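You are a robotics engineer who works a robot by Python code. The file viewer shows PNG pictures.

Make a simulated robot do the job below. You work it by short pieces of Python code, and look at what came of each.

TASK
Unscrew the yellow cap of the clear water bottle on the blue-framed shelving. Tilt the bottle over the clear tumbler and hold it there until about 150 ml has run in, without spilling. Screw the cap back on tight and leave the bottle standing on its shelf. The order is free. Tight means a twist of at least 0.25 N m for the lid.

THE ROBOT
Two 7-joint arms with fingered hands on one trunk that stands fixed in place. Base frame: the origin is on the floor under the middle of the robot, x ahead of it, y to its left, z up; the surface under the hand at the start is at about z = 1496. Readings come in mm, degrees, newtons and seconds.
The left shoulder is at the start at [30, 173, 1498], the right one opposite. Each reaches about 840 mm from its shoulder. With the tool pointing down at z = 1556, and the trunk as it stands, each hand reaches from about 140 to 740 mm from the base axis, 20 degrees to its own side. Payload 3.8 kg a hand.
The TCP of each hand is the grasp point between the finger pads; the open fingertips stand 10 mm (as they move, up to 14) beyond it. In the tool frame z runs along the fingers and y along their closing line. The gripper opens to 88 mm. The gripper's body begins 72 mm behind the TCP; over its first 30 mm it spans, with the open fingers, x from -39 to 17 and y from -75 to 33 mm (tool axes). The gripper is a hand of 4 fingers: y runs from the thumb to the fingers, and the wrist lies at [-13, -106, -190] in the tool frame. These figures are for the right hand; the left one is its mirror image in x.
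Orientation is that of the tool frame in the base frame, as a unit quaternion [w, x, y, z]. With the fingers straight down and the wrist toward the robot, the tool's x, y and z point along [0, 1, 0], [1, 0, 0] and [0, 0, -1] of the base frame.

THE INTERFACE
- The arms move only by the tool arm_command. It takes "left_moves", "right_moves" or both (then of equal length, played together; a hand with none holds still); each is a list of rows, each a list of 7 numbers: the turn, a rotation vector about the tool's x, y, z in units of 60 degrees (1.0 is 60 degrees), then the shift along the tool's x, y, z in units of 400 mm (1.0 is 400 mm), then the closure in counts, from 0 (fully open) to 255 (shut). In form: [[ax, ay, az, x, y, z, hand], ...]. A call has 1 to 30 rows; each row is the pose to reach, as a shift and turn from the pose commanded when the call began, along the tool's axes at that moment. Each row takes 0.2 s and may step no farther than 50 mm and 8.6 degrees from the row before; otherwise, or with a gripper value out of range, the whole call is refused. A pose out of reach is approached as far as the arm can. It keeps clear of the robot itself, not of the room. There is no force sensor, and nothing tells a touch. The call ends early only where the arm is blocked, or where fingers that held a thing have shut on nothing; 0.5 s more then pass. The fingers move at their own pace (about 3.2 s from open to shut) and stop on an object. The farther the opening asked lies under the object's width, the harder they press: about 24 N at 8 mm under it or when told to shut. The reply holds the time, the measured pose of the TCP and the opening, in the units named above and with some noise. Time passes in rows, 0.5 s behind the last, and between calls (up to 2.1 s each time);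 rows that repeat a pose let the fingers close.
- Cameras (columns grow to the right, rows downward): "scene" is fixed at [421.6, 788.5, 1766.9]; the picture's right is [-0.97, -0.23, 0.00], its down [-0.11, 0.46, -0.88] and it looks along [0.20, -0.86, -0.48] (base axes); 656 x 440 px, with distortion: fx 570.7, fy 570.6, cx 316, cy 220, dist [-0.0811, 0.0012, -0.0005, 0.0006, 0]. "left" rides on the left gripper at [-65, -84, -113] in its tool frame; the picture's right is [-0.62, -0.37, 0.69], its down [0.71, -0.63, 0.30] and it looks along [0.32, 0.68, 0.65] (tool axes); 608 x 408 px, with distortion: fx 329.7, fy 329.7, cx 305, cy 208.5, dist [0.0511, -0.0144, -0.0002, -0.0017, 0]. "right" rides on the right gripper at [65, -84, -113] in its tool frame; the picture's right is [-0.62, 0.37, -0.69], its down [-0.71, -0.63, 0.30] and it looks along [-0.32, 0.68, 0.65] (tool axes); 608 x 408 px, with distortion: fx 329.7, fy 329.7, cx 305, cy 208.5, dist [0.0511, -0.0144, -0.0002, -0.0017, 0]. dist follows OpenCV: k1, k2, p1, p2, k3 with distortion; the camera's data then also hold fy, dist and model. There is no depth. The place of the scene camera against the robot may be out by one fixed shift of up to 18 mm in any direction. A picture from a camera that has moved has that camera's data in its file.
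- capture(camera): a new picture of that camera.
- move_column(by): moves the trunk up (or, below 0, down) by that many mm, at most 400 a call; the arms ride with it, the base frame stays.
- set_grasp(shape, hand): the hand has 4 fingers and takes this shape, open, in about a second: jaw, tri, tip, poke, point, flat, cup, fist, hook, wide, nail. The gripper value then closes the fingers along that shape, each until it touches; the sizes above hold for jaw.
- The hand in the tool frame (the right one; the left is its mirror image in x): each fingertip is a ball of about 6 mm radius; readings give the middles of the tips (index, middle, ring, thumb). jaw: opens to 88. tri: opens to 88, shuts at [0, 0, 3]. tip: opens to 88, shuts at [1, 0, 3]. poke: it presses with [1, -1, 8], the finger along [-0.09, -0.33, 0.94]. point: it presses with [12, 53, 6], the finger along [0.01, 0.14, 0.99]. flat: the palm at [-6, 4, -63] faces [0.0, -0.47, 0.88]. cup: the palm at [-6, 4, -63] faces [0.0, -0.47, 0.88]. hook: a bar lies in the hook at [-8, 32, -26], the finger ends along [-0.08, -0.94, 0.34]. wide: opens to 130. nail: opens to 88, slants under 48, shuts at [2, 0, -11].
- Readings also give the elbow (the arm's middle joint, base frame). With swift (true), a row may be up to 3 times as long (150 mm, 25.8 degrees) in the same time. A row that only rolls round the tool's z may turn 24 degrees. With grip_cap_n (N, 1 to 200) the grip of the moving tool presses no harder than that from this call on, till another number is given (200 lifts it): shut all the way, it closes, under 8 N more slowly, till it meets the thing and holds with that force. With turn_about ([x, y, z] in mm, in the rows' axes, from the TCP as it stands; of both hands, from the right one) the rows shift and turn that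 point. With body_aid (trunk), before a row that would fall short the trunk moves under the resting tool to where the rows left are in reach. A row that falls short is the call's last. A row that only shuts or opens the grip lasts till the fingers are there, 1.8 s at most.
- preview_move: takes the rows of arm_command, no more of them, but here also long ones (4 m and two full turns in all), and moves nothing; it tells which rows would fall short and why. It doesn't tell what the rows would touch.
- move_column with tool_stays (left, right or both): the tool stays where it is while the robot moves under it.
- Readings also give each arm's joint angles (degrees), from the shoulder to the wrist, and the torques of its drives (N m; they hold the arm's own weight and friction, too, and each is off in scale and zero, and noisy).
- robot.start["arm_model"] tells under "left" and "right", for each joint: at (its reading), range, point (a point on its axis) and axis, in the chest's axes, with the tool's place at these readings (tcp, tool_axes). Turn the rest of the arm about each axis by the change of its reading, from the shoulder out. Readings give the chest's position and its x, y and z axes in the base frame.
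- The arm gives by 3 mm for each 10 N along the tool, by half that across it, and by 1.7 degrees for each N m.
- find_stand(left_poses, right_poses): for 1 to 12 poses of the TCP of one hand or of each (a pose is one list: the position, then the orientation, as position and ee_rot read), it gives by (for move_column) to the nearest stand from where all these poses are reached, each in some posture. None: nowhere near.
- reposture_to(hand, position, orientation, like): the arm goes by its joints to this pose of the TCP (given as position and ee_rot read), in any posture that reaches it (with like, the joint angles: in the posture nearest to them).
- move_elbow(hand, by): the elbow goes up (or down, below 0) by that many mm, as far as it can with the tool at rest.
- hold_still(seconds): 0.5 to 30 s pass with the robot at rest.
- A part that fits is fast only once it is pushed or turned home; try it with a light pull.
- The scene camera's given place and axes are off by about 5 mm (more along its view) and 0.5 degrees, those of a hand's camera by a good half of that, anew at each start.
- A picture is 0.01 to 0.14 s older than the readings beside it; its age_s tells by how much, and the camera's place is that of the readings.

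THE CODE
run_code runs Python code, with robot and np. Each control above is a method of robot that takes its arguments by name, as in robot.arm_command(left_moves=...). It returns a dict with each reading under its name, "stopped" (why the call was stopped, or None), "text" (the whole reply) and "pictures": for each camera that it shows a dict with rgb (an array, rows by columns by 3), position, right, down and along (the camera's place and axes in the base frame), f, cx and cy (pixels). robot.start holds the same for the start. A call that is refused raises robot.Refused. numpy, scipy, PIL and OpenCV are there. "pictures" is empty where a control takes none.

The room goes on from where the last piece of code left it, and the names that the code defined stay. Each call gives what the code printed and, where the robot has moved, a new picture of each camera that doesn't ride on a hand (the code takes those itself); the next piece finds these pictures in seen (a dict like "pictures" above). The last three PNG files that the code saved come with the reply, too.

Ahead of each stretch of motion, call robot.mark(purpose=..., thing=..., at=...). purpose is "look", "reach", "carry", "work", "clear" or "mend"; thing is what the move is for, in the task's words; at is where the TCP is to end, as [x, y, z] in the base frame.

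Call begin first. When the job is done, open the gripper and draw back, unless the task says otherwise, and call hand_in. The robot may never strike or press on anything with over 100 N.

Request:
begin()

```text
The code runs in /workdir/runs/start0.
clock: 0.0
left_position: [442.1, 417.5, 1506.8]
left_ee_rot: [0.001, 0.707, 0.707, 0.001]
left_width: 87.7
left_shape: jaw
left_fingertips: [[-5.1, 49.4, 2.0], [9.5, 49.4, 3.0], [22.7, 50.1, 0.4], [-0.7, -49.4, 1.4]]
left_joint angles: [28.2, 3.3, -1.6, 102.4, 6.7, 33.1, -40.8]
left_joint torques: [-2.13, -9.41, 2.67, -5.13, 0.22, -0.4, 0.08]
left_elbow: [75.1, 307.7, 1790.1]
right_position: [535.5, -13.0, 1541.7]
right_ee_rot: [0.0, 0.707, 0.707, 0.0]
right_width: 87.6
right_shape: jaw
right_fingertips: [[4.9, 48.9, 2.0], [-9.2, 49.4, 2.9], [-23.2, 50.4, -0.4], [0.7, -50.0, 0.9]]
right_joint angles: [-37.1, 26.6, -11.3, 91.0, -41.0, 43.2, 47.1]
right_joint torques: [-4.7, -11.08, 1.91, -6.67, -0.28, -0.45, 0.14]
right_elbow: [176.6, -172.6, 1787.9]
trunk travel left (down, up): [-505.0, 85.0]
chest position: [1.1, 1.0, 1498.6]
chest axes: [[1.0, 0.0, -0.0002], [0.0, 1.0, -0.0001], [0.0002, 0.0001, 1.0]]
at 0 s; pictures: scene
```

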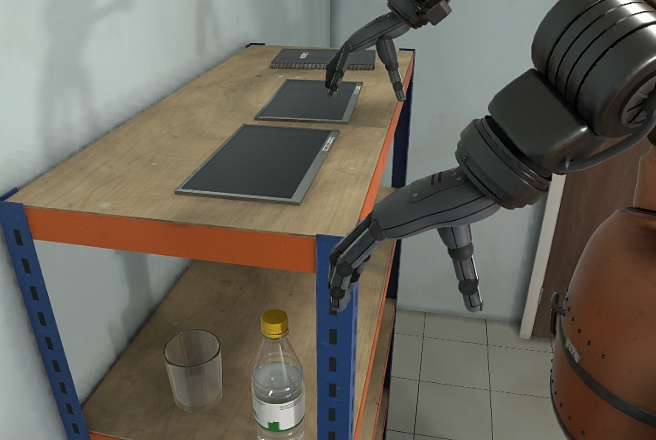

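```python
import numpy as np, json
from PIL import Image
import cv2
print(robot.start.keys())
print(json.dumps(robot.start['arm_model'],default=lambda o:np.asarray(o).tolist()))
P={}
for c in ['scene','left','right']:
    r=robot.capture(camera=c)
    p=r['pictures'][c]; P[c]=p
    print(c,{k:v for k,v in p.items() if k!='rgb'})
    im=Image.fromarray(p['rgb']); im=im.resize((im.width*2,im.height*2),Image.LANCZOS); im.save(c+'.png')
print([m for m in dir(robot) if not m.startswith('_')])
```

```text
dict_keys(['stopped', 'text', 'clock', 'left_position', 'left_ee_rot', 'left_width', 'left_shape', 'left_fingertips', 'left_joint angles', 'left_joint torques', 'left_elbow', 'right_position', 'right_ee_rot', 'right_width', 'right_shape', 'right_fingertips', 'right_joint angles', 'right_joint torques', 'right_elbow', 'trunk travel left (down, up)', 'chest position', 'chest axes', 'pictures', 'arm_model'])
{"left": {"at": [28.16, 3.34, -1.63, 102.44, 6.71, 33.09, -40.82], "range": [[-129.0, 129.0], [-84.0, 118.0], [-147.0, 147.0], [2.0, 147.0], [-164.0, 164.0], [-115.0, 115.0], [-172.0, 172.0]], "point": [[29.7, 119.1, -148.3], [29.6, 173.3, 0.3], [34.6, 208.9, 90.1], [76.9, 307.8, 291.6], [164.8, 357.9, 282.2], [333.8, 430.0, 197.3], [376.0, 430.0, 141.5]], "axis": [[-0.0002, 0.3428, 0.9394], [-0.4719, 0.8282, -0.3023], [-0.0511, -0.368, -0.9284], [-0.4968, 0.8158, -0.2961], [-0.835, -0.3563, 0.4192], [-0.521, 0.757, -0.3943], [-0.6031, 0.0004, 0.7977]], "slides": [false, false, false, false, false, false, false], "tcp": [440.0, 417.3, 7.7], "tool_axes": [[0.0006, 1.0, -0.0001], [1.0, -0.0006, 0.0016], [0.0016, -0.0001, -1.0]]}, "right": {"at": [-37.1, 26.65, -11.34, 91.03, -40.98, 43.15, 47.09], "range": [[-129.0, 129.0], [-84.0, 118.0], [-147.0, 147.0], [2.0, 147.0], [-164.0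, 164.0], [-115.0, 115.0], [-172.0, 172.0]], "point": [[29.7, -119.4, -148.3], [29.6, -173.6, 0.3], [64.2, -178.7, 90.4], [173.9, -172.7, 290.7], [264.4, -126.6, 294.9], [428.5, -25.2, 233.7], [470.6, -25.2, 177.8]], "axis": [[0.0002, 0.343, -0.9393], [-0.6033, 0.7492, 0.2734], [0.3575, -0.0524, 0.9325], [-0.4514, 0.8644, 0.2216], [0.811, 0.501, -0.3021], [-0.5848, 0.681, -0.4408], [0.602, 0.0001, -0.7985]], "slides": [false, false, false, false, false, false, false], "tcp": [534.4, -12.6, 44.0], "tool_axes": [[0.0, 1.0, 0.0002], [1.0, 0.0, 0.0002], [0.0002, 0.0002, -1.0]]}}
scene {'position': array([ 421.6,  788.5, 1766.9]), 'right': array([-0.9743, -0.2254,  0.    ]), 'down': array([-0.1076,  0.4649, -0.8788]), 'along': array([ 0.1981, -0.8562, -0.4772]), 'f': 570.7, 'cx': 316.0, 'cy': 220.0, 'fy': 570.6, 'dist': array([-0.0811,  0.0012, -0.0005,  0.0006,  0.    ]), 'model': 'radial', 'age_s': 0.08}
left {'position': array([ 354.5,  351.8, 1618.6]), 'right': array([-0.369 , -0.6206, -0.6918]), 'down': array([-0.6286,  0.715 , -0.3061]), 'along': array([ 0.6847,  0.3219, -0.654 ]), 'f': 329.7, 'cx': 305.0, 'cy': 208.5, 'fy': 329.7, 'dist': array([ 0.0511, -0.0144, -0.0002, -0.0017,  0.    ]), 'model': 'radial', 'age_s': 0.071}
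right {'position': array([ 452.5,   53. , 1654.8]), 'right': array([ 0.3687, -0.6195,  0.6931]), 'down': array([-0.6309, -0.7143, -0.3028]), 'along': array([ 0.6826, -0.3256, -0.6542]), 'f': 329.7, 'cx': 305.0, 'cy': 208.5, 'fy': 329.7, 'dist': array([ 0.0511, -0.0144, -0.0002, -0.0017,  0.    ]), 'model': 'radial', 'age_s': 0.086}
['Refused', 'start']
at 0 s; pictures: scene.png, left.png, right.png
```

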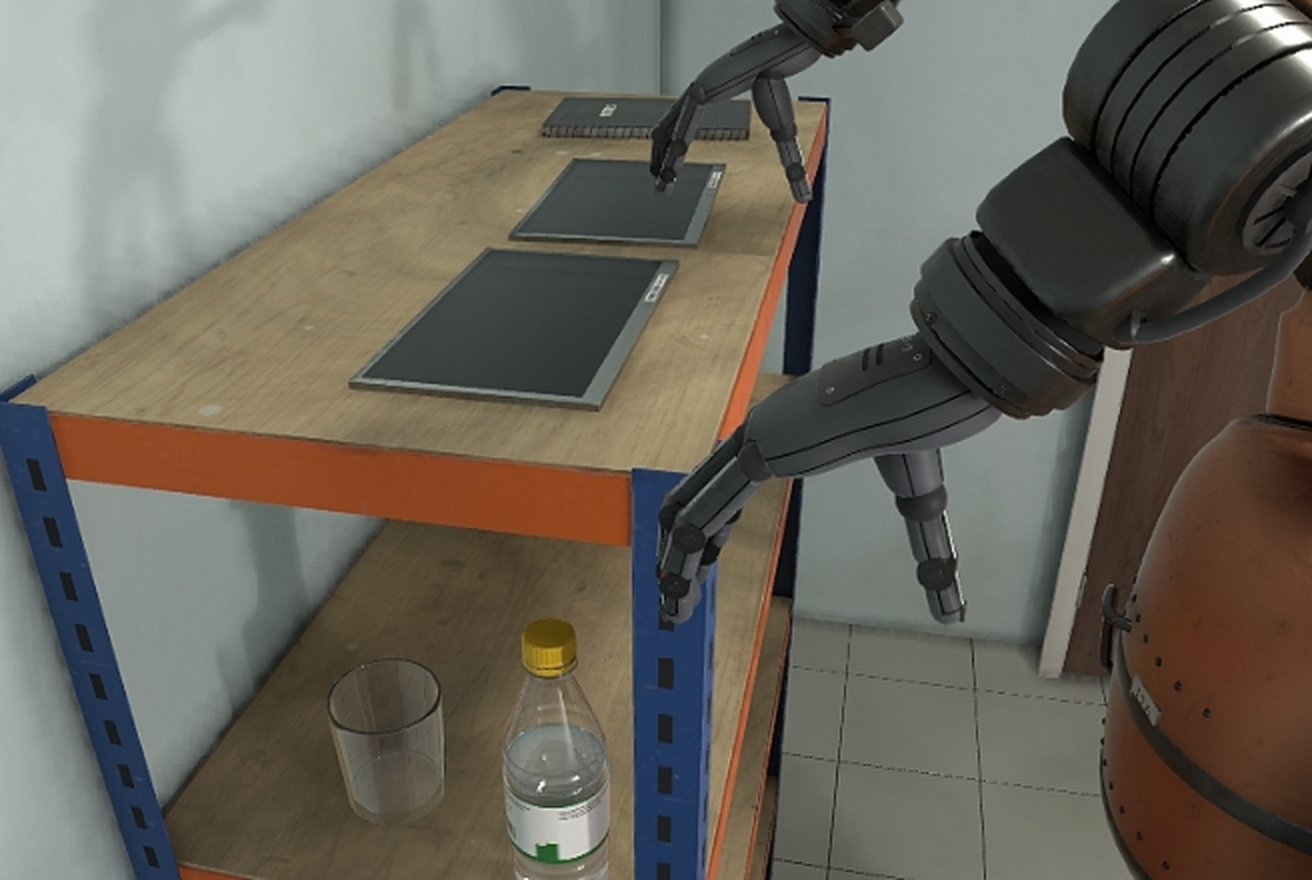

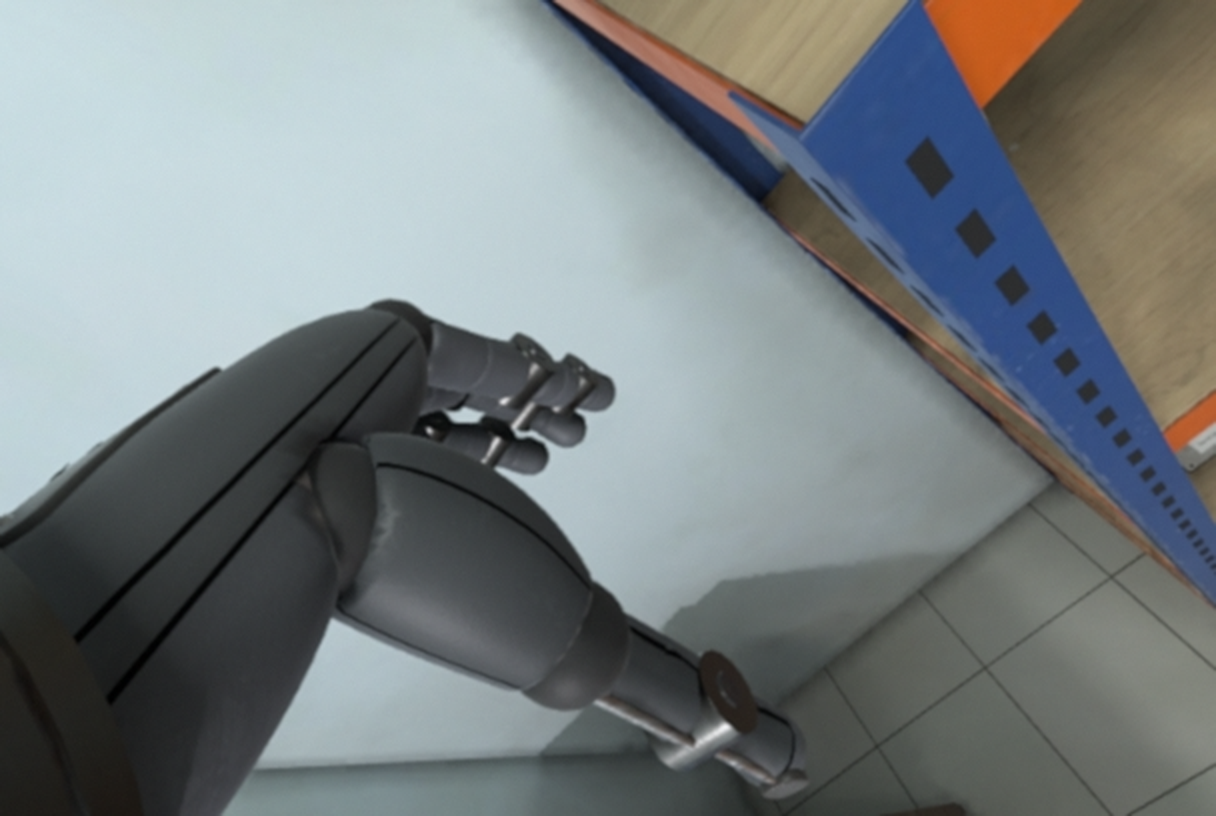

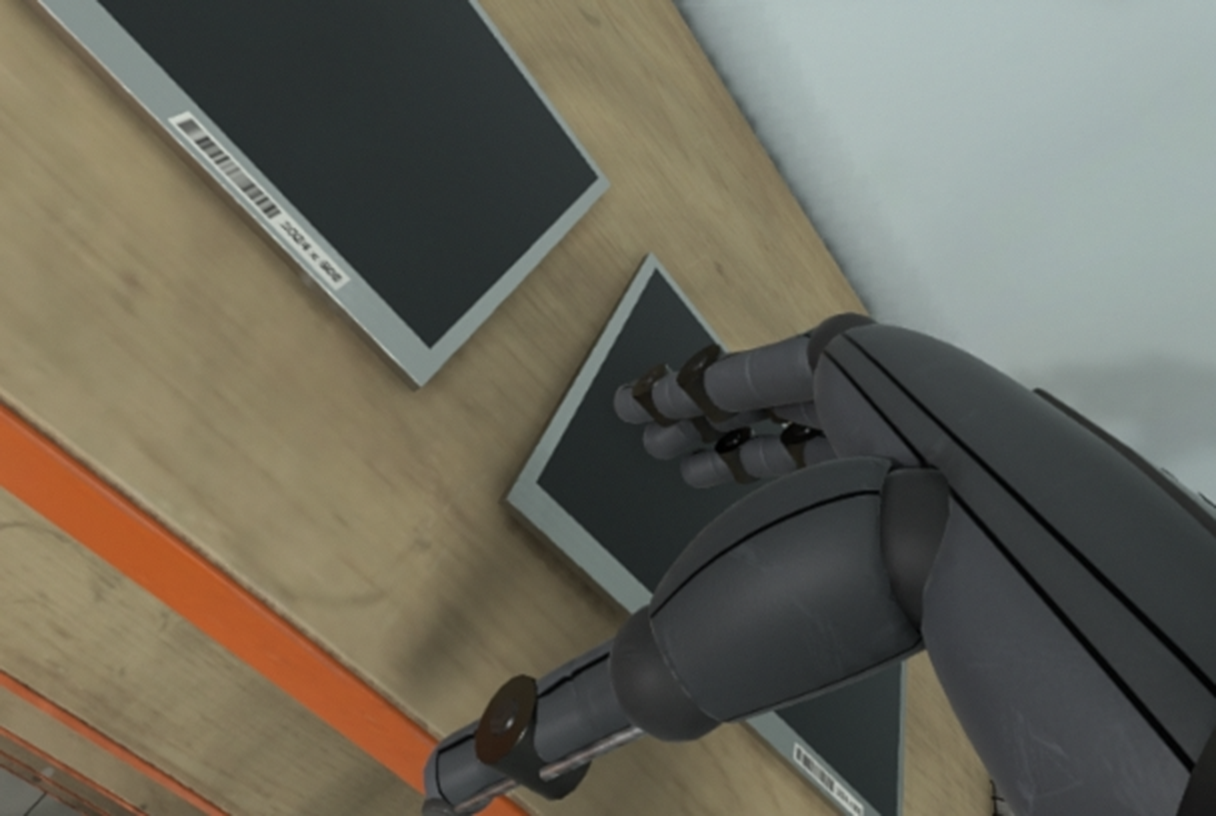

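```python
from scipy.spatial.transform import Rotation as Rot, Slerp
np.set_printoptions(precision=2,suppress=True,linewidth=160)
def Kof(p): return np.array([[p['f'],0,p['cx']],[0,p.get('fy',p['f']),p['cy']],[0,0,1.]])
def ray(p,u,v):
    n=cv2.undistortPoints(np.array([[[u,v]]],float),Kof(p),np.array(p['dist'],float))[0,0]
    d=n[0]*np.array(p['right'])+n[1]*np.array(p['down'])+np.array(p['along'])
    return np.array(p['position'],float),d/np.linalg.norm(d)
def hit(p,u,v,val,ax=2):
    o,d=ray(p,u,v); return o+d*(val-o[ax])/d[ax]
def proj(p,X):
    X=np.atleast_2d(X).astype(float)-p['position']
    C=np.stack([X@p['right'],X@p['down'],X@p['along']],1)
    uv,_=cv2.projectPoints(C,np.zeros(3),np.zeros(3),Kof(p),np.array(p['dist'],float))
    return uv[:,0]
def tri(obs):
    A=np.zeros((3,3));b=np.zeros(3)
    for p,u,v in obs:
        o,d=ray(p,u,v);M=np.eye(3)-np.outer(d,d);A+=M;b+=M@o
    X=np.linalg.solve(A,b)
    return X,[np.round(proj(p,X)[0]-[u,v],1) for p,u,v in obs]
def crop(p,x0,y0,x1,y1,s,name,grid=None):
    im=cv2.resize(p['rgb'][y0:y1,x0:x1],None,fx=s,fy=s,interpolation=cv2.INTER_CUBIC)
    if grid:
        for x in range((x0//grid+1)*grid,x1,grid):
            X=int((x-x0+.5)*s); cv2.line(im,(X,0),(X,8),(255,255,0),1); cv2.putText(im,str(x),(X-12,20),0,0.4,(255,255,0),1)
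        for y in range((y0//grid+1)*grid,y1,grid):
            Y=int((y-y0+.5)*s); cv2.line(im,(0,Y),(8,Y),(255,255,0),1); cv2.putText(im,str(y),(10,Y+4),0,0.4,(255,255,0),1)
    Image.fromarray(im).save(name)
S=P['scene'];L=P['left'];Rr=P['right']
h=lambda a:(a/2-0.25)
print('tablet corners',tri([(S,h(677),h(261)),(Rr,h(419),h(387))]),tri([(S,h(487),h(248)),(Rr,h(609),h(182))]),tri([(S,h(698),h(244)),(Rr,h(506),h(499))]),tri([(S,h(510),h(237)),(Rr,h(651),h(254))]))
for n,(u,v) in dict(FL=(700,472),BL=(10,400),FR=(828,100),BR=(497,90),f1=(720,440),f2=(780,260),l1=(632,470),l2=(50,412)).items():
    print(n,hit(S,h(u),h(v),1496))
for n,(u,v) in dict(corner=(803,138),e1=(730,93),e2=(918,0)).items():
    print(n,hit(L,h(u),h(v),1496))
print(hit(Rr,0,h(400),1496),hit(Rr,h(440),h(735),1496))
crop(S,140,290,340,440,6,'a.png',10)
```

```text
tablet corners (array([ 565.74,   31.54, 1494.66]), [array([-0.9, -0.8]), array([-2.4,  1.9])]) (array([ 707.46,   33.34, 1496.35]), [array([-1.2, -2.2]), array([-3.6,  2.3])]) (array([ 558.61,   -9.33, 1494.85]), [array([-1.3, -1.1]), array([-3.3,  2.8])]) (array([ 701.64,   -1.07, 1494.58]), [array([-1.4, -2.5]), array([-4.1,  2.6])])
FL [ 495.88  325.7  1496.  ]
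BL [ 876.5  334.2 1496. ]
FR [ 500.77 -530.5  1496.  ]
BR [ 881.82 -497.86 1496.  ]
f1 [ 491.73  292.12 1496.  ]
f2 [ 492.89   19.28 1496.  ]
l1 [ 527.67  331.1  1496.  ]
l2 [ 844.31  341.67 1496.  ]
corner [ 496.65  325.26 1496.  ]
e1 [ 534.5  325.1 1496. ]
e2 [ 496.64  288.43 1496.  ]
[ 498.88   83.84 1496.  ] [ 499.64  -29.65 1496.  ]
at 0 s; pictures: a.png
```

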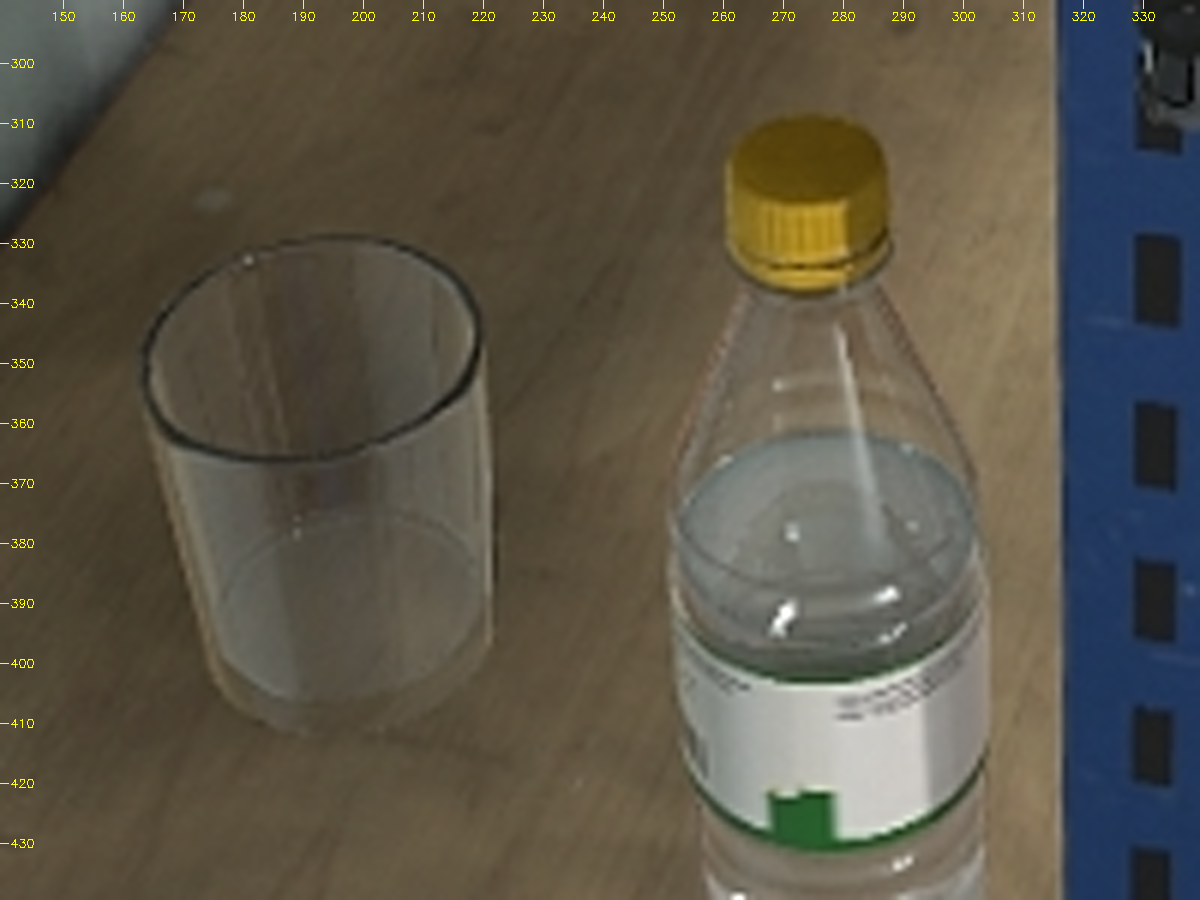

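```python
print('L lower beam top',hit(L,h(1163),h(432),499,0),hit(L,h(1215),h(388),499,0),'bottom',hit(L,h(1190),h(472),499,0))
print('L upper beam bottom',hit(L,h(985),h(108),499,0),hit(L,h(1082),h(0),499,0),'top',hit(L,h(925),h(5),499,0))
print('S left beam',hit(S,h(180),h(866),324,1),hit(S,h(270),h(878),324,1),'upper bottom',hit(S,h(67),h(478),324,1),hit(S,h(630),h(546),324,1),'upper top',hit(S,h(50),h(412),324,1),hit(S,h(630),h(474),324,1))
print('S back',hit(S,h(165),h(818),880,0),hit(S,h(385),h(522),880,0))
for z in (1090,1110,1130):
    print(z,'tumbler base',hit(S,198,393,z),[ (hh,hit(S,191.5,347.5,z+hh)) for hh in (80,90,100)])
    print('cap',[(hh,hit(S,274,316,z+hh)) for hh in (190,210,230)])
```

```text
L lower beam top [ 499.    284.98 1138.26] [ 499.    252.46 1143.38] bottom [ 499.    282.56 1040.47]
L upper beam bottom [ 499.    285.49 1449.51] [ 499.    254.5  1450.56] top [ 499.    286.58 1491.27]
S left beam [ 860.23  324.   1122.22] [ 786.84  324.   1131.55] upper bottom [ 861.51  324.   1442.79] [ 530.36  324.   1447.68] upper top [ 861.02  324.   1485.29] [ 530.31  324.   1489.43]
S back [ 880.    303.58 1144.28] [ 880.    -92.35 1151.82]
1090 tumbler base [ 756.04  184.56 1090.  ] [(80, array([ 764.8 ,  168.18, 1170.  ])), (90, array([ 759.05,  178.57, 1180.  ])), (100, array([ 753.3 ,  188.97, 1190.  ]))]
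cap [(190, array([ 617.66,  196.06, 1280.  ])), (210, array([ 609.61,  220.4 , 1300.  ])), (230, array([ 601.56,  244.73, 1320.  ]))]
1110 tumbler base [ 746.15  202.4  1110.  ] [(80, array([ 753.3 ,  188.97, 1190.  ])), (90, array([ 747.55,  199.36, 1200.  ])), (100, array([ 741.8 ,  209.75, 1210.  ]))]
cap [(190, array([ 609.61,  220.4 , 1300.  ])), (210, array([ 601.56,  244.73, 1320.  ])), (230, array([ 593.5 ,  269.07, 1340.  ]))]
1130 tumbler base [ 736.27  220.25 1130.  ] [(80, array([ 741.8 ,  209.75, 1210.  ])), (90, array([ 736.05,  220.14, 1220.  ])), (100, array([ 730.3 ,  230.54, 1230.  ]))]
cap [(190, array([ 601.56,  244.73, 1320.  ])), (210, array([ 593.5 ,  269.07, 1340.  ])), (230, array([ 585.45,  293.4 , 1360.  ]))]
at 0 s; pictures: none, as the robot has not moved
```

```python
rs=[robot.capture(camera='scene') for i in range(12)]
print(rs[0].keys())
for k in ['left_position','right_position','left_ee_rot','right_ee_rot','left_joint torques','right_joint torques','left_joint angles','chest position','clock']:
    if k in rs[0]:
        a=np.array([r[k] for r in rs]); print(k,np.round(a.mean(0),4).tolist(),np.round(a.std(0),4).tolist())
S0=dict(S); S0['rgb']=np.mean([r['pictures']['scene']['rgb'] for r in rs],0).round().astype(np.uint8)
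crop(S0,150,300,320,440,7,'a.png',10)
for uv in [(551,380),(556,320),(580,250),(615,212),(635,200),(570,438)]:
    print(uv,hit(S,*uv,30,1))
print(robot.preview_move(right_moves=[[0,0,0,0,-0.3,0,0]]))
```

```text
dict_keys(['stopped', 'text', 'taken', 'pictures'])
(551, 380) [ 196.92   30.   1090.78]
(556, 320) [ 214.2    30.   1213.96]
(580, 250) [ 206.09   30.   1342.62]
(615, 212) [ 172.95   30.   1408.52]
(635, 200) [ 151.44   30.   1429.54]
(570, 438) [137.55  30.   962.67]
{'stopped': None, 'text': 'every row is in reach\nright fingertips at the last pose, as now bent (base frame): [[464.0, -7.0, 1540.0], [465.0, -21.0, 1539.0], [465.0, -35.0, 1542.0], [365.0, -12.0, 1541.0]]', 'every row is in reach': '', 'right fingertips at the last pose, as now bent (base frame)': [[464.0, -7.0, 1540.0], [465.0, -21.0, 1539.0], [465.0, -35.0, 1542.0], [365.0, -12.0, 1541.0]], 'pictures': {}}
at 0 s; pictures: scene, a.png
```

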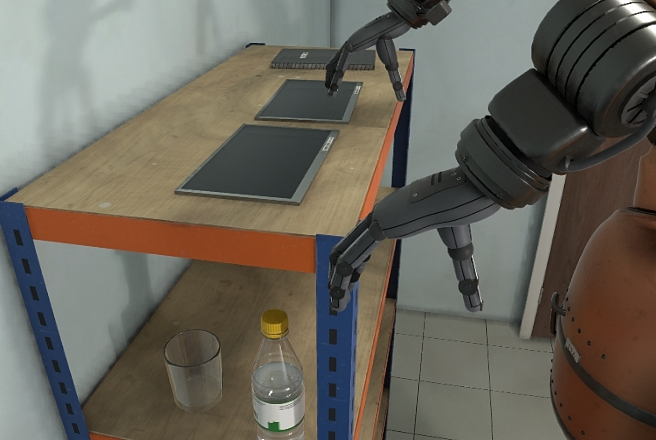

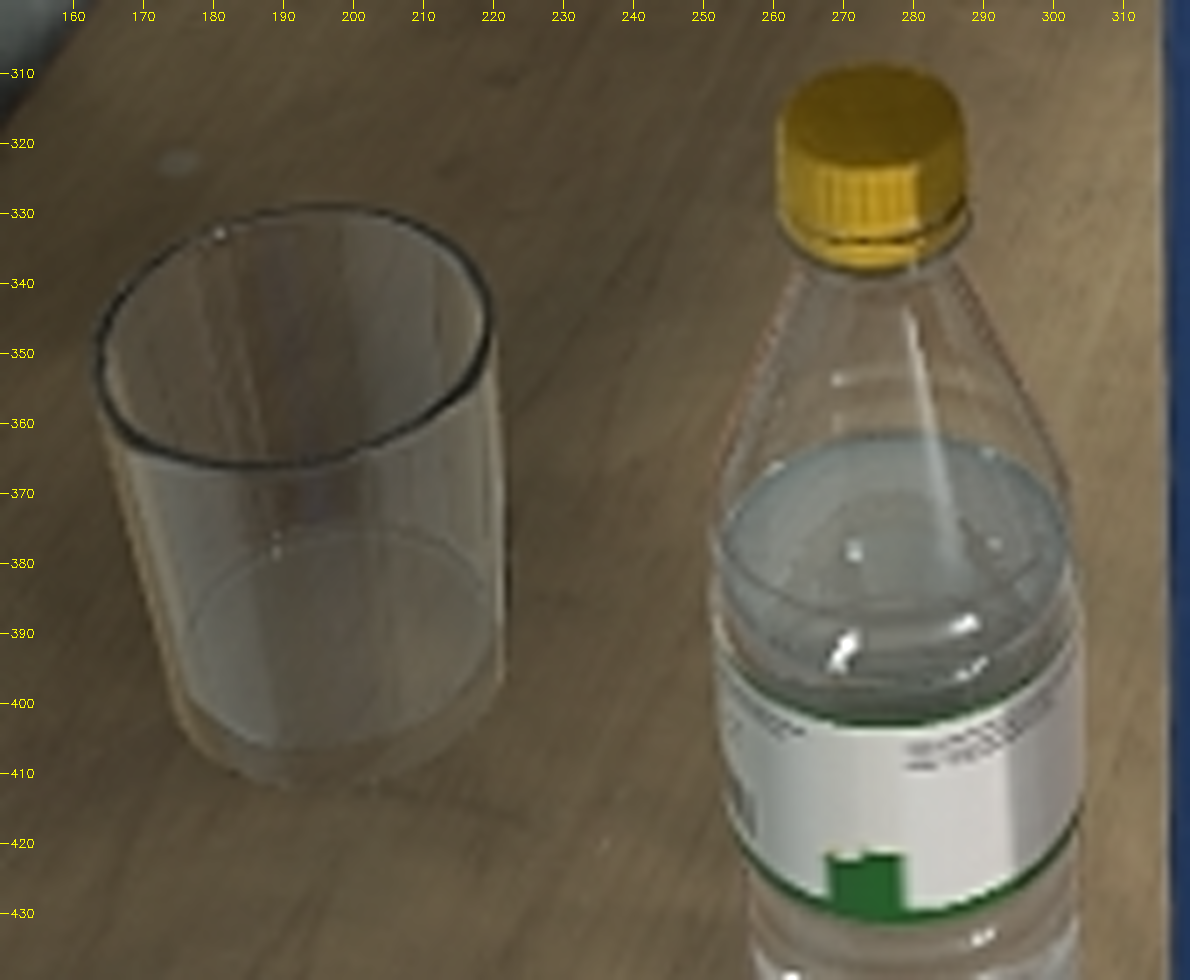

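```python
from scipy.optimize import least_squares
AM=robot.start['arm_model']
def fk(hand,q,chest=np.array([1.,1.,1498.6])):
    m=AM[hand]; R=np.eye(3);t=np.zeros(3);pts=[];axs=[]
    for i in range(7):
        a=np.array(m['axis'][i]);a=a/np.linalg.norm(a);p=np.array(m['point'][i])
        pts.append(R@p+t+chest);axs.append(R@a)
        Ri=Rot.from_rotvec(a*np.radians(q[i]-m['at'][i])).as_matrix()
        t=R@(p-Ri@p)+t;R=R@Ri
    T=Rot.from_matrix(np.array(m['tool_axes']).T).as_matrix()
    return R@np.array(m['tcp'])+t+chest,R@T,np.array(pts),np.array(axs)
def ik(hand,p,R,q0,cz=1498.6,w=0.01):
    lim=np.array(AM[hand]['range']);ch=np.array([1,1,cz])
    def f(q):
        a,b,_,_=fk(hand,q,ch)
        return np.r_[a-p,300*Rot.from_matrix(b@R.T).as_rotvec(),w*(q-q0)]
    s=least_squares(f,np.clip(q0,lim[:,0]+3.1,lim[:,1]-3.1),bounds=(lim[:,0]+3,lim[:,1]-3))
    return s.x,np.linalg.norm(s.fun[:6])
def q2R(q): return Rot.from_quat([q[1],q[2],q[3],q[0]]).as_matrix()
def R2q(R):
    x=Rot.from_matrix(R).as_quat(); return [x[3],x[0],x[1],x[2]]
Rz=lambda a:Rot.from_euler('z',a,degrees=True).as_matrix()
Rdown=np.array([[0,1,0],[1,0,0],[0,0,-1.]])
def Rside(az): return Rz(az)@np.array([[0,0,1.],[0,-1,0],[1,0,0]]).T
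cmd={'left':[np.array(robot.start['left_position']),Rdown.copy(),0],'right':[np.array(robot.start['right_position']),Rdown.copy(),0]}
def rows(hand,poses):
    p0,R0,_=cmd[hand]
    return [[*(np.degrees(Rot.from_matrix(R0.T@R).as_rotvec())/60).tolist(),*((R0.T@(np.array(p)-p0))/400).tolist(),float(g)] for p,R,g in poses]
def prev(hand,poses):
    return robot.preview_move(**{hand+'_moves':rows(hand,poses)})['text']
qR=np.array(robot.start['right_joint angles']);qL=np.array(robot.start['left_joint angles'])
def Rpour(az,t):
    ph=np.radians(az-37);ax=np.array([np.cos(ph),np.sin(ph),0])
    return Rot.from_rotvec(-ax*np.radians(t)).as_matrix()@Rside(az)
for cz in (1350,1250,1150):
    print('cz',cz)
    for n,p,R in [('hold',[350,110,1270],Rside(100)),('grasp',[594,282,1220],Rside(70)),('pour0',[680,100,1240],Rside(50)),('pour',[757,115,1255],Rpour(50,85))]:
        q,e=ik('right',np.array(p),R,qR,cz); pts=fk('right',q,np.array([1,1,cz]))[2]
        print(n,q.round(),round(e,1),'elbow',pts[3].round(),'wrist',pts[5].round())
for dz in (-50,50,150):
  for xy in ([350,60],[350,160],[350,260]):
    p=np.array([*xy,1498+dz])
    print(dz,xy,'CCW',prev('left',[(p,Rz(a)@Rdown,0) for a in range(0,200,20)]).split('left fingertips')[0][:150].replace('\n',' '),'| CW',prev('left',[(p,Rz(-a)@Rdown,0) for a in range(0,260,20)]).split('left fingertips')[0][:150].replace('\n',' '))
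```

```text
cz 1350
hold [ 10.  51.  19. 141. -51. -66.  62.] 0.0 elbow [ 301. -265. 1503.] wrist [ 279.  -95. 1257.]
grasp [-25.  80.   9.  78.  -3. -57.  65.] 0.0 elbow [ 321.  -44. 1417.] wrist [ 430.  140. 1207.]
pour0 [-18.  70.  -0.  86.   6. -62.  68.] 0.0 elbow [ 331. -109. 1454.] wrist [ 477.   23. 1227.]
pour [ -29.   77.  -18.   60. -161.   39.  169.] 6.3 elbow [ 316.  -48. 1439.] wrist [ 550.   58. 1285.]
cz 1250
hold [ -8.  28.  10. 144. -47. -63.  84.] 0.2 elbow [ 210. -236. 1513.] wrist [ 279.  -95. 1257.]
grasp [-33.  67.   4.  84.   4. -50.  68.] 0.0 elbow [ 291.  -47. 1397.] wrist [ 430.  140. 1207.]
pour0 [-26.  58.  -6.  90.  12. -53.  69.] 0.0 elbow [ 294. -105. 1427.] wrist [ 477.   23. 1227.]
pour [ -20.   65.    7.   62. -161.   35.  145.] 0.0 elbow [ 318. -107. 1386.] wrist [ 551.   52. 1283.]
cz 1150
hold [-26.  10.  -2. 140. -50. -50. 105.] 0.0 elbow [ 111. -245. 1456.] wrist [ 279.  -95. 1257.]
grasp [-40.  56.  -3.  84.  10. -39.  69.] 0.0 elbow [ 252.  -52. 1354.] wrist [ 430.  140. 1207.]
pour0 [-34.  48. -14.  89.  18. -40.  68.] 0.0 elbow [ 252. -105. 1378.] wrist [ 477.   23. 1227.]
pour [ -18.   60.   18.   55. -145.   28.  118.] 0.0 elbow [ 308. -122. 1311.] wrist [ 551.   52. 1283.]
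-50 [350, 60] CCW left hand would fall short: row 8, 9, 10 (row 8: the arm would meet the other arm; short by 0.0 mm and 10.0 degrees; the last pose is in reach with th | CW left hand would fall short: row 9, 10, 11, 12, 13 (row 9: the arm would meet the other arm; short by 0.0 mm and 8.0 degrees; another posture of the ar
-50 [350, 160] CCW left hand would fall short: row 8, 9, 10 (row 8: the arm would meet the other arm; short by 0.0 mm and 15.0 degrees; another posture of the arm reache | CW left hand would fall short: row 11, 12, 13 (row 11: the arm would meet the other arm; short by 1.0 mm and 35.0 degrees; another posture of the arm rea
-50 [350, 260] CCW every row is in reach  | CW every row is in reach 
50 [350, 60] CCW left hand would fall short: row 5, 6, 7, 8, 9, 10 (row 5: the arm would meet the other arm; short by 0.0 mm and 16.0 degrees; no clear posture reaches | CW left hand would fall short: row 9, 10, 11, 12, 13 (row 9: the arm would meet the other arm; short by 1.0 mm and 15.0 degrees; no clear posture reaches
50 [350, 160] CCW every row is in reach  | CW every row is in reach 
50 [350, 260] CCW every row is in reach  | CW left hand would fall short: row 11 (row 11: the arm would meet the robot's body; short by 0.0 mm and 107.0 degrees; another posture of the arm reaches
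150 [350, 60] CCW left hand would fall short: row 3, 4, 5, 6, 7, 8, 9, 10 (row 3: the arm would meet the other arm; short by 0.0 mm and 12.0 degrees; no clear posture r | CW left hand would fall short: row 10, 11, 12, 13 (row 10: joint 6 at its end (1 is at the shoulder); short by 1.0 mm and 22.0 degrees; no clear posture 
150 [350, 160] CCW left hand would fall short: row 9, 10 (row 9: joint 6 at its end (1 is at the shoulder); short by 2.0 mm and 20.0 degrees; no clear posture reaches th | CW left hand would fall short: row 9, 10, 11, 12 (row 9: joint 6 at its end (1 is at the shoulder); short by 0.0 mm and 18.0 degrees; another posture of 
150 [350, 260] CCW left hand would fall short: row 9, 10 (row 9: joint 6 at its end (1 is at the shoulder); short by 0.0 mm and 6.0 degrees; no clear posture reaches the | CW left hand would fall short: row 8, 9, 10, 11 (row 8: joint 6 at its end (1 is at the shoulder); short by 3.0 mm and 14.0 degrees; another posture of t
at 0 s; pictures: scene
```

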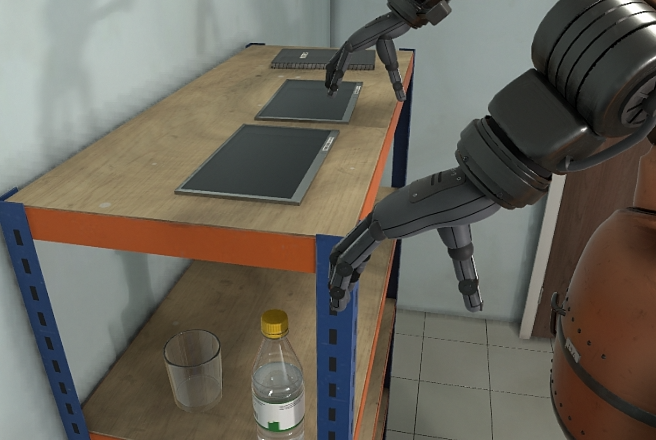

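```python
from scipy.interpolate import PchipInterpolator, CubicSpline
from scipy.spatial.transform import RotationSpline
last=robot.start; LOG=[]
def ease(n,a=0.25):
    t=(np.arange(n)+.5)/n; v=np.minimum(1,np.minimum(t,1-t)/a) if a>0 else np.ones(n)
    return np.cumsum(v)/v.sum()
def path(hand,wps,n,a=0.25,start=None):
    W=[tuple(start or cmd[hand])]+list(wps)
    d=[0]
    for A,B in zip(W[:-1],W[1:]):
        d.append(d[-1]+max(1e-3,np.hypot(np.linalg.norm(np.array(A[0])-np.array(B[0])),4*np.degrees(Rot.from_matrix(A[1].T@B[1]).magnitude()))))
    d=np.array(d)/d[-1]; s=np.clip(ease(n,a),0,1)
    ps=PchipInterpolator(d,np.array([w[0] for w in W],float))(s)
    rv=np.array([Rot.from_matrix(w[1]@W[0][1].T).as_rotvec() for w in W])
    Rs=[Rot.from_rotvec(v).as_matrix()@W[0][1] for v in PchipInterpolator(d,rv)(s)]
    gs=np.interp(s,d,[w[2] for w in W])
    return [(p,R,round(g)) for p,R,g in zip(ps,Rs,gs)]
ZS=1141
def boxes(): return {'top':([497,-530,1478],[882,326,1499]),'beam':([497,-530,1446],[520,326,1495]),'lbeam':([497,300,1446],[882,326,1495]),'low':([497,-530,ZS-50],[882,326,ZS]),'post':([495,287,0],[536,326,1497]),'post2':([843,287,0],[883,326,1497]),'wall':([885,-900,0],[900,900,2500])}
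HP=np.array([[5,49,2,7],[-9,50,3,7],[-23,50,0,7],[0,-50,1,7],[5,52,-35,10],[-28,52,-35,10],[0,-43,-35,12],[5,22,-65,14],[-26,22,-65,14],[0,-35,-70,18],[-10,-10,-85,30],[-13,-60,-130,48],[-13,-106,-190,62],[65,-84,-113,30]],float)
def clear(hand,poses,extra=None):
    H=HP.copy()
    if hand=='left': H[:,0]*=-1
    if extra is not None: H=np.vstack([H,extra])
    out={}
    for i,(p,R,g) in enumerate(poses):
        X=H[:,:3]@R.T+p
        for n,(lo,hi) in boxes().items():
            dd=np.linalg.norm(np.maximum(0,np.maximum(np.array(lo)-X,X-np.array(hi))),axis=1)-H[:,3]
            if n not in out or dd.min()<out[n][0]: out[n]=(round(dd.min()),i,int(dd.argmin()))
    return {k:v for k,v in out.items() if v[0]<60}
def steps(hand,poses):
    W=[tuple(cmd[hand])]+list(poses)
    return round(max(np.linalg.norm(np.array(A[0])-B[0]) for A,B in zip(W[:-1],W[1:])),1),round(max(np.degrees(Rot.from_matrix(A[1].T@B[1]).magnitude()) for A,B in zip(W[:-1],W[1:])),1)
def report(r,hands=('left','right')):
    print('t',r['clock'],'stopped',r['stopped'],'chest',r['chest position'])
    for hd in hands:
        e=np.array(r[hd+'_position'])-cmd[hd][0]; er=np.degrees(Rot.from_matrix(q2R(r[hd+'_ee_rot'])@cmd[hd][1].T).as_rotvec())
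        print(hd,r[hd+'_position'],'err',e,er,'w',r[hd+'_width'],'\n   q',r[hd+'_joint angles'],'elbow',r[hd+'_elbow'],'\n   tau',r[hd+'_joint torques'])
def go(left=None,right=None,quiet=False,**kw):
    global last
    a={}
    if left: a['left_moves']=rows('left',left)
    if right: a['right_moves']=rows('right',right)
    r=robot.arm_command(**a,**kw); last=r; LOG.append(r)
    if left: cmd['left']=[np.array(left[-1][0],float),left[-1][1],left[-1][2]]
    if right: cmd['right']=[np.array(right[-1][0],float),right[-1][1],right[-1][2]]
    if not quiet: report(r,[h_ for h_,x in (('left',left),('right',right)) if x])
    if r['stopped']: print(r['text'])
    return r
def snap(c,n=1,name=None,s=2):
    ps=[robot.capture(camera=c)['pictures'][c] for i in range(n)]
    p=dict(ps[-1]); p['rgb']=np.mean([q['rgb'] for q in ps],0).round().astype(np.uint8)
    for k in ('position','right','down','along'): p[k]=np.mean([q[k] for q in ps],0)
    if name: crop(p,0,0,p['rgb'].shape[1],p['rgb'].shape[0],s,name,50)
    return p
p1=path('right',[([455,12,1553],Rot.from_euler('x',32,degrees=True).as_matrix()@Rdown,0),([402,42,1515],Rot.from_euler('x',62,degrees=True).as_matrix()@Rdown,0),([400,70,1405],Rside(90),0)],16)
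print(steps('right',p1),clear('right',p1),prev('right',p1))
```

```text
(np.float64(26.2), np.float64(8.4)) {'top': (29, 7, 2), 'beam': (32, 7, 2)} every row is in reach
right fingertips at the last pose, as now bent (base frame): [[448.0, 73.0, 1410.0], [449.0, 74.0, 1396.0], [449.0, 71.0, 1382.0], [349.0, 72.0, 1405.0]]
at 0 s; pictures: scene
```

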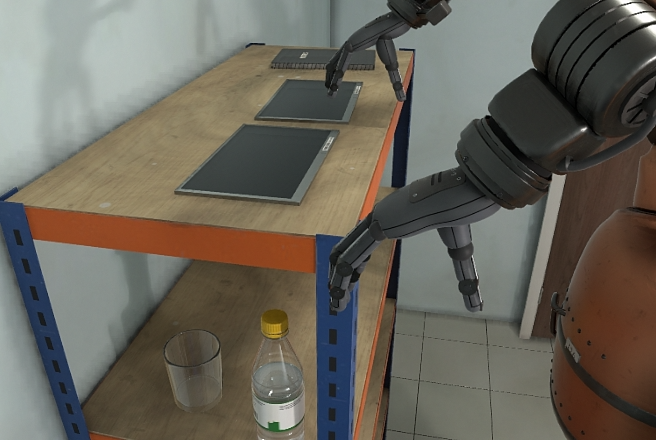

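```python
robot.mark(purpose='reach',thing='clear water bottle',at=[594,281,1220])
r=go(right=p1)
R1=snap('right',3,'r1.png')
if not r['stopped']:
    c0=r['chest position'][2]
    r=robot.move_column(by=-170); last=r; LOG.append(r)
    for hd in cmd: cmd[hd][0]=cmd[hd][0]+[0,0,-170]
    report(r)
    R2=snap('right',3,'r2.png');L2=snap('left',3,'l2.png')
```

```text
t 4.5 stopped None chest [1.2, 0.9, 1498.5]
right [399.5, 70.8, 1404.8] err [-0.5  0.8 -0.2] [-0.06 -0.06 -0.17] w 87.4 
   q [62.1, 97.8, 66.9, 138.3, -6.0, -28.6, -22.8] elbow [206.1, -405.4, 1352.7] 
   tau [-3.94, -9.66, 7.22, 2.98, -0.33, 0.45, 0.15]
t 7.2 stopped None chest [0.5, 0.5, 1328.7]
left [440.4, 415.9, 1337.7] err [-1.7 -1.6  0.9] [ 0.   -0.16  0.  ] w 87.7 
   q [29.8, 3.3, 0.2, 102.3, 6.3, 33.3, -40.4] elbow [76.4, 307.7, 1621.7] 
   tau [-1.99, -8.99, 2.37, -4.93, 0.27, -0.5, 0.06]
right [398.5, 72.7, 1237.6] err [-1.5  2.7  2.6] [-0.17 -0.06 -0.17] w 87.4 
   q [62.1, 98.1, 67.4, 138.4, -4.7, -28.7, -24.0] elbow [207.4, -399.4, 1182.8] 
   tau [-3.48, -8.36, 6.71, 2.72, -0.51, 0.56, 0.06]
at 7 s; pictures: scene, r1.png, r2.png, l2.png
```

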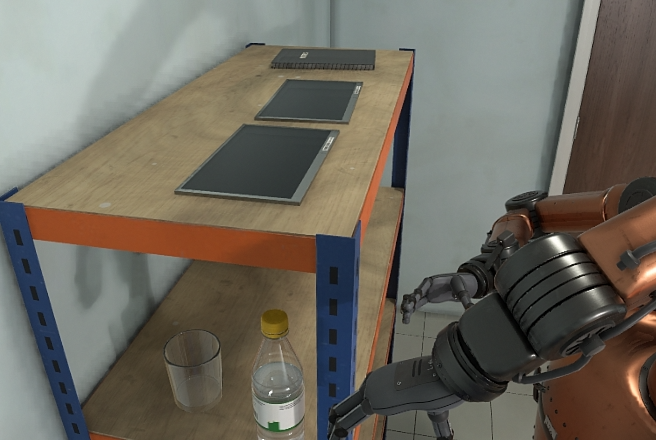

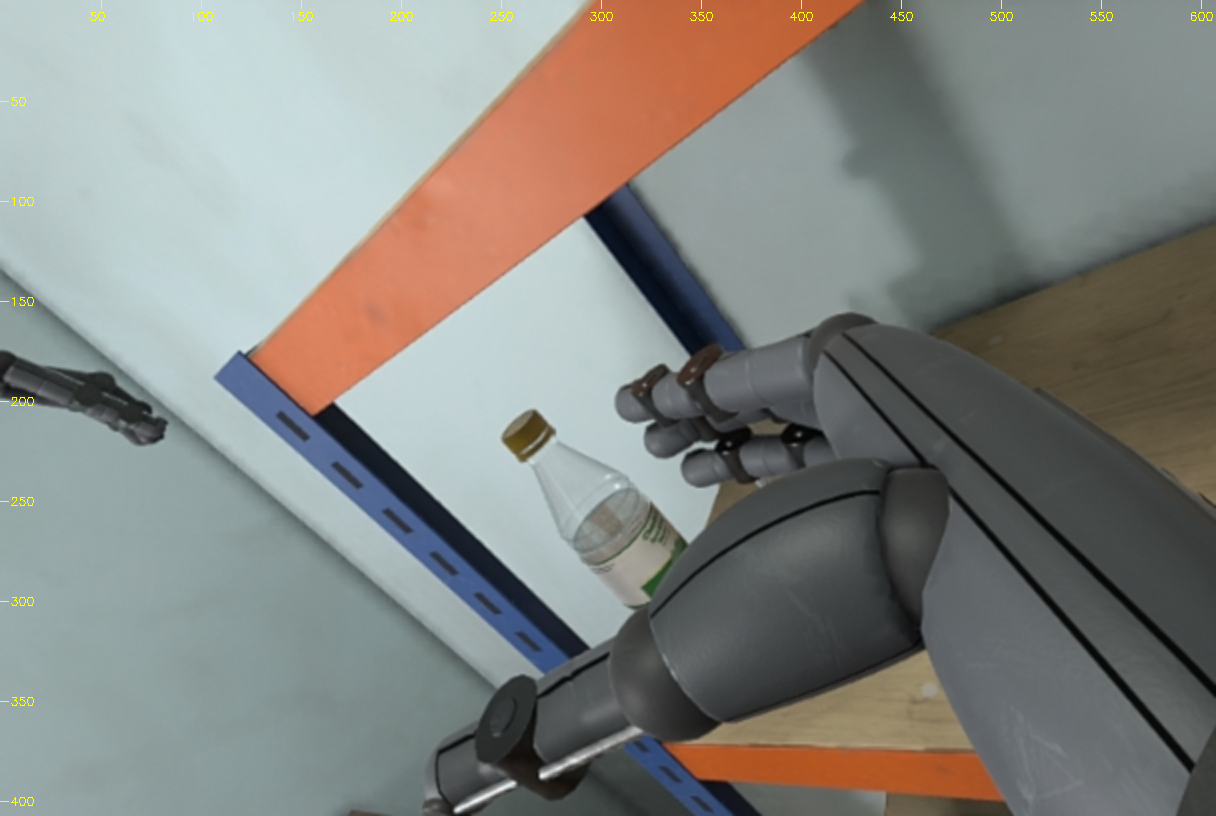

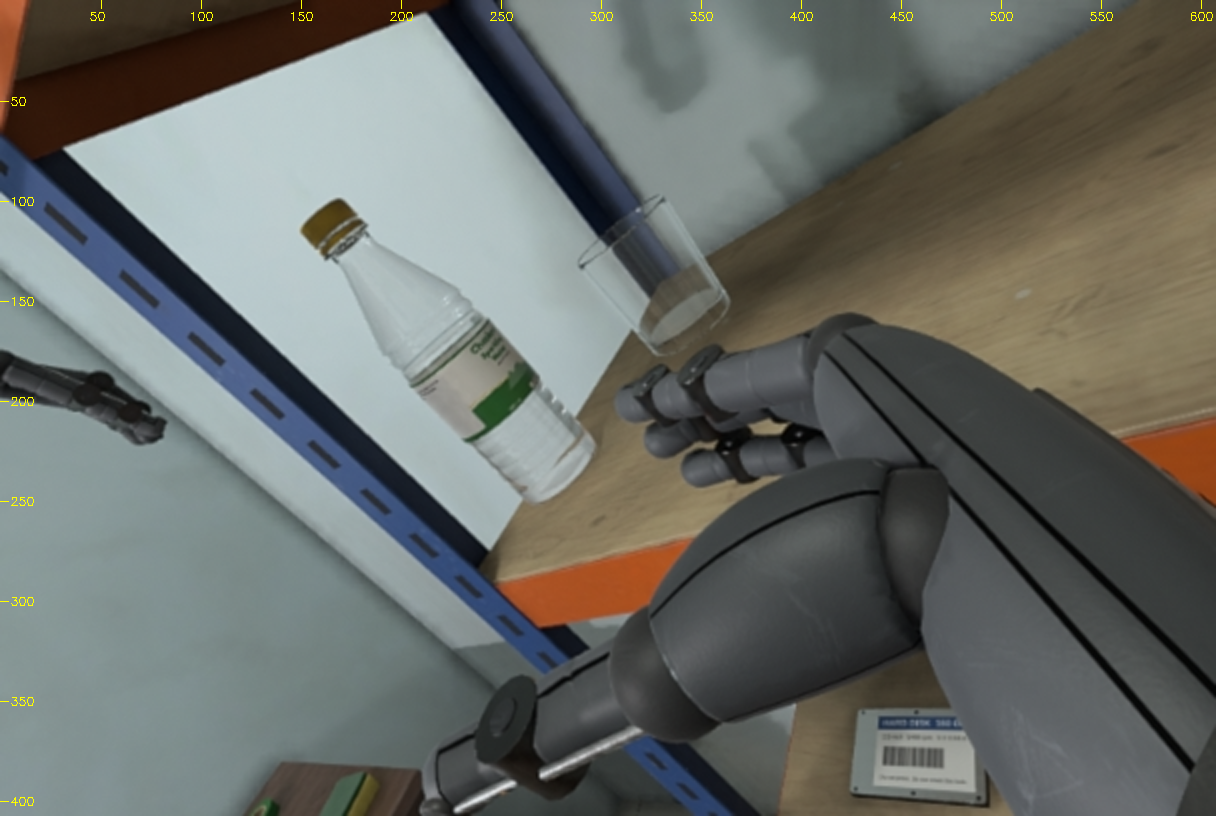

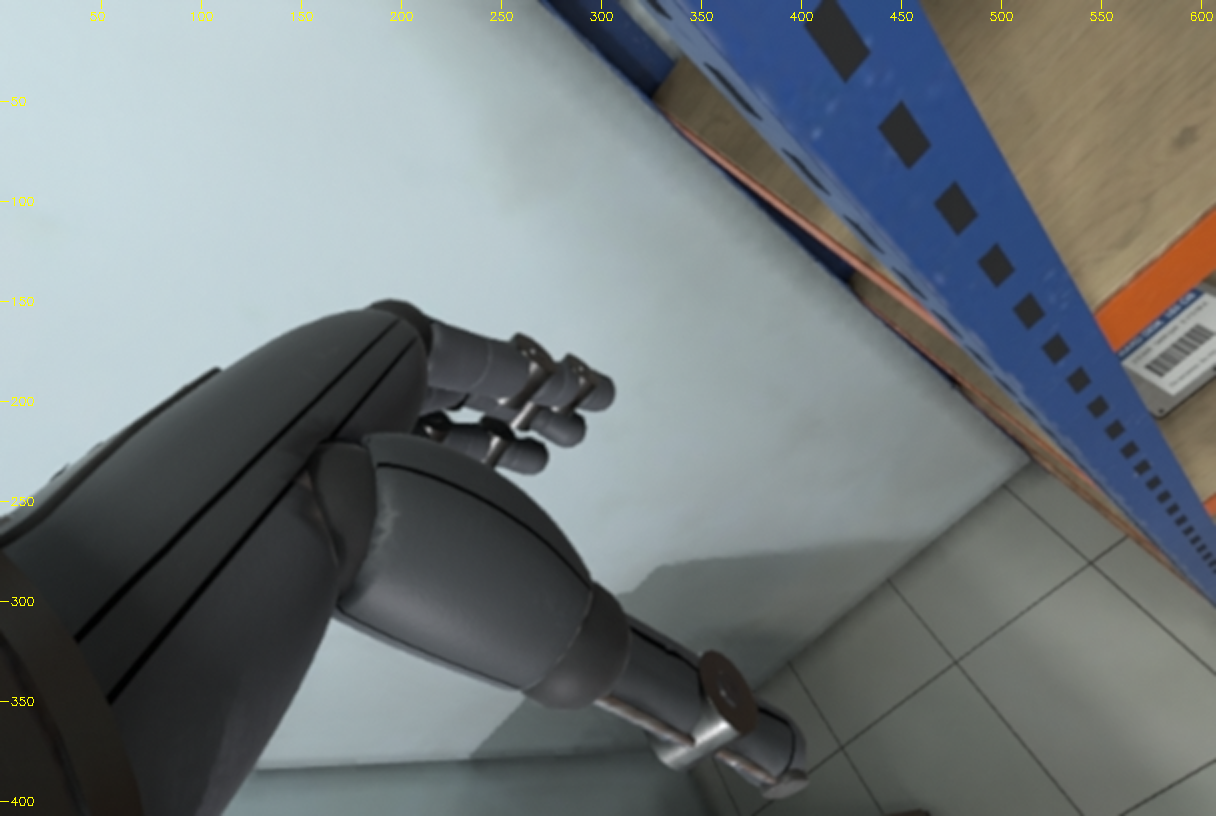

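```python
def yellow(p,box,smin=110):
    x0,y0,x1,y1=box; hsv=cv2.cvtColor(p['rgb'],cv2.COLOR_RGB2HSV)
    m=(hsv[...,0]>15)&(hsv[...,0]<33)&(hsv[...,1]>smin)
    mm=np.zeros_like(m); mm[y0:y1,x0:x1]=m[y0:y1,x0:x1]
    ys,xs=np.nonzero(mm); hull=cv2.convexHull(np.c_[xs,ys].astype(np.float32)); M=cv2.moments(hull)
    return M['m10']/M['m00'],M['m01']/M['m00']
a=yellow(S0,(255,303,293,342),170);b=yellow(R1,(245,200,285,235));c=yellow(R2,(145,95,190,135))
print(a,b,c)
print(tri([(S0,*a),(R1,*b),(R2,*c)]),tri([(R1,*b),(R2,*c)]))
def ortho(p,c,w,z0,z1,s,name=None,grid=10,up=np.array([0,0,1.])):
    # picture laid on the plane through c that holds 'up' and faces the camera
    c=np.array(c,float);d=c-p['position'];d-=up*(d@up);d/=np.linalg.norm(d);rt=np.cross(d,up)
    xs=np.arange(-w,w,1/s);zs=np.arange(z1,z0,-1/s)
    X=c+xs[None,:,None]*rt+zs[:,None,None]*up
    uv=proj(p,X.reshape(-1,3)).reshape(len(zs),len(xs),2).astype(np.float32)
    im=cv2.remap(p['rgb'],uv[...,0],uv[...,1],cv2.INTER_CUBIC)
    if grid:
        for x in range(-(w//grid)*grid,w,grid):
            U=int((x+w)*s);cv2.line(im,(U,0),(U,8),(255,0,0),1);cv2.line(im,(U,len(zs)-8),(U,len(zs)),(255,0,0),1);cv2.putText(im,str(x),(U-10,20),0,0.35,(255,0,0),1)
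        for z in range((int(z0)//grid+1)*grid,int(z1),grid):
            V=int((z1-z)*s);cv2.line(im,(0,V),(8,V),(255,0,0),1);cv2.putText(im,str(z),(10,V+4),0,0.35,(255,0,0),1);cv2.circle(im,(int(w*s),V),1,(255,0,0),-1)
    if name: Image.fromarray(im).save(name)
    return im
B=tri([(S0,*a),(R1,*b),(R2,*c)])[0]
T=tri([(S0,191.5,347.5),(R2,h(621),h(231))]);print('rim',T);T=T[0]
print('base',tri([(S0,198,394),(R2,h(688),h(324))]))
print('front edge',hit(R2,h(500),h(580),498,0),hit(R2,h(690),h(536),498,0),hit(R2,h(1210),h(414),498,0),hit(R1,h(700),h(742),498,0),hit(R1,h(970),h(751),498,0))
print('left edge',hit(R2,h(500),h(535),324,1),hit(R2,h(630),h(330),324,1))
Image.fromarray(np.hstack([ortho(p,[B[0],B[1],0],50,1120,1370,4) for p in (R2,R1,S0)])).save('a.png')
Image.fromarray(np.hstack([ortho(p,[T[0],T[1],0],55,1100,1280,5) for p in (R2,S0)])).save('b.png')
```

```text
(274.41004184100416, 322.98298465829845) (263.8673267326733, 218.11089108910892) (164.75697211155378, 112.3302346170872)
(array([ 587.65,  290.84, 1353.2 ]), [array([-1.4, -3.9]), array([-0.4,  0.7]), array([0.8, 3.6])]) (array([ 583.96,  283.92, 1355.59]), [array([ 0.3, -0.3]), array([-0.4,  0.3])])
rim (array([ 731.42,  229.81, 1234.69]), [array([-0.9, -3. ]), array([-0.1,  3.2])])
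base (array([ 731.09,  232.51, 1147.22]), [array([-1.3, -2.9]), array([-0.4,  3. ])])
front edge [ 498.    288.69 1147.47] [ 498.    144.71 1145.89] [ 498.    -34.02 1145.95] [ 498.    263.55 1148.06] [ 498.     99.64 1146.77]
left edge [ 541.44  324.   1148.03] [ 794.24  324.   1149.24]
at 7 s; pictures: a.png, b.png
```

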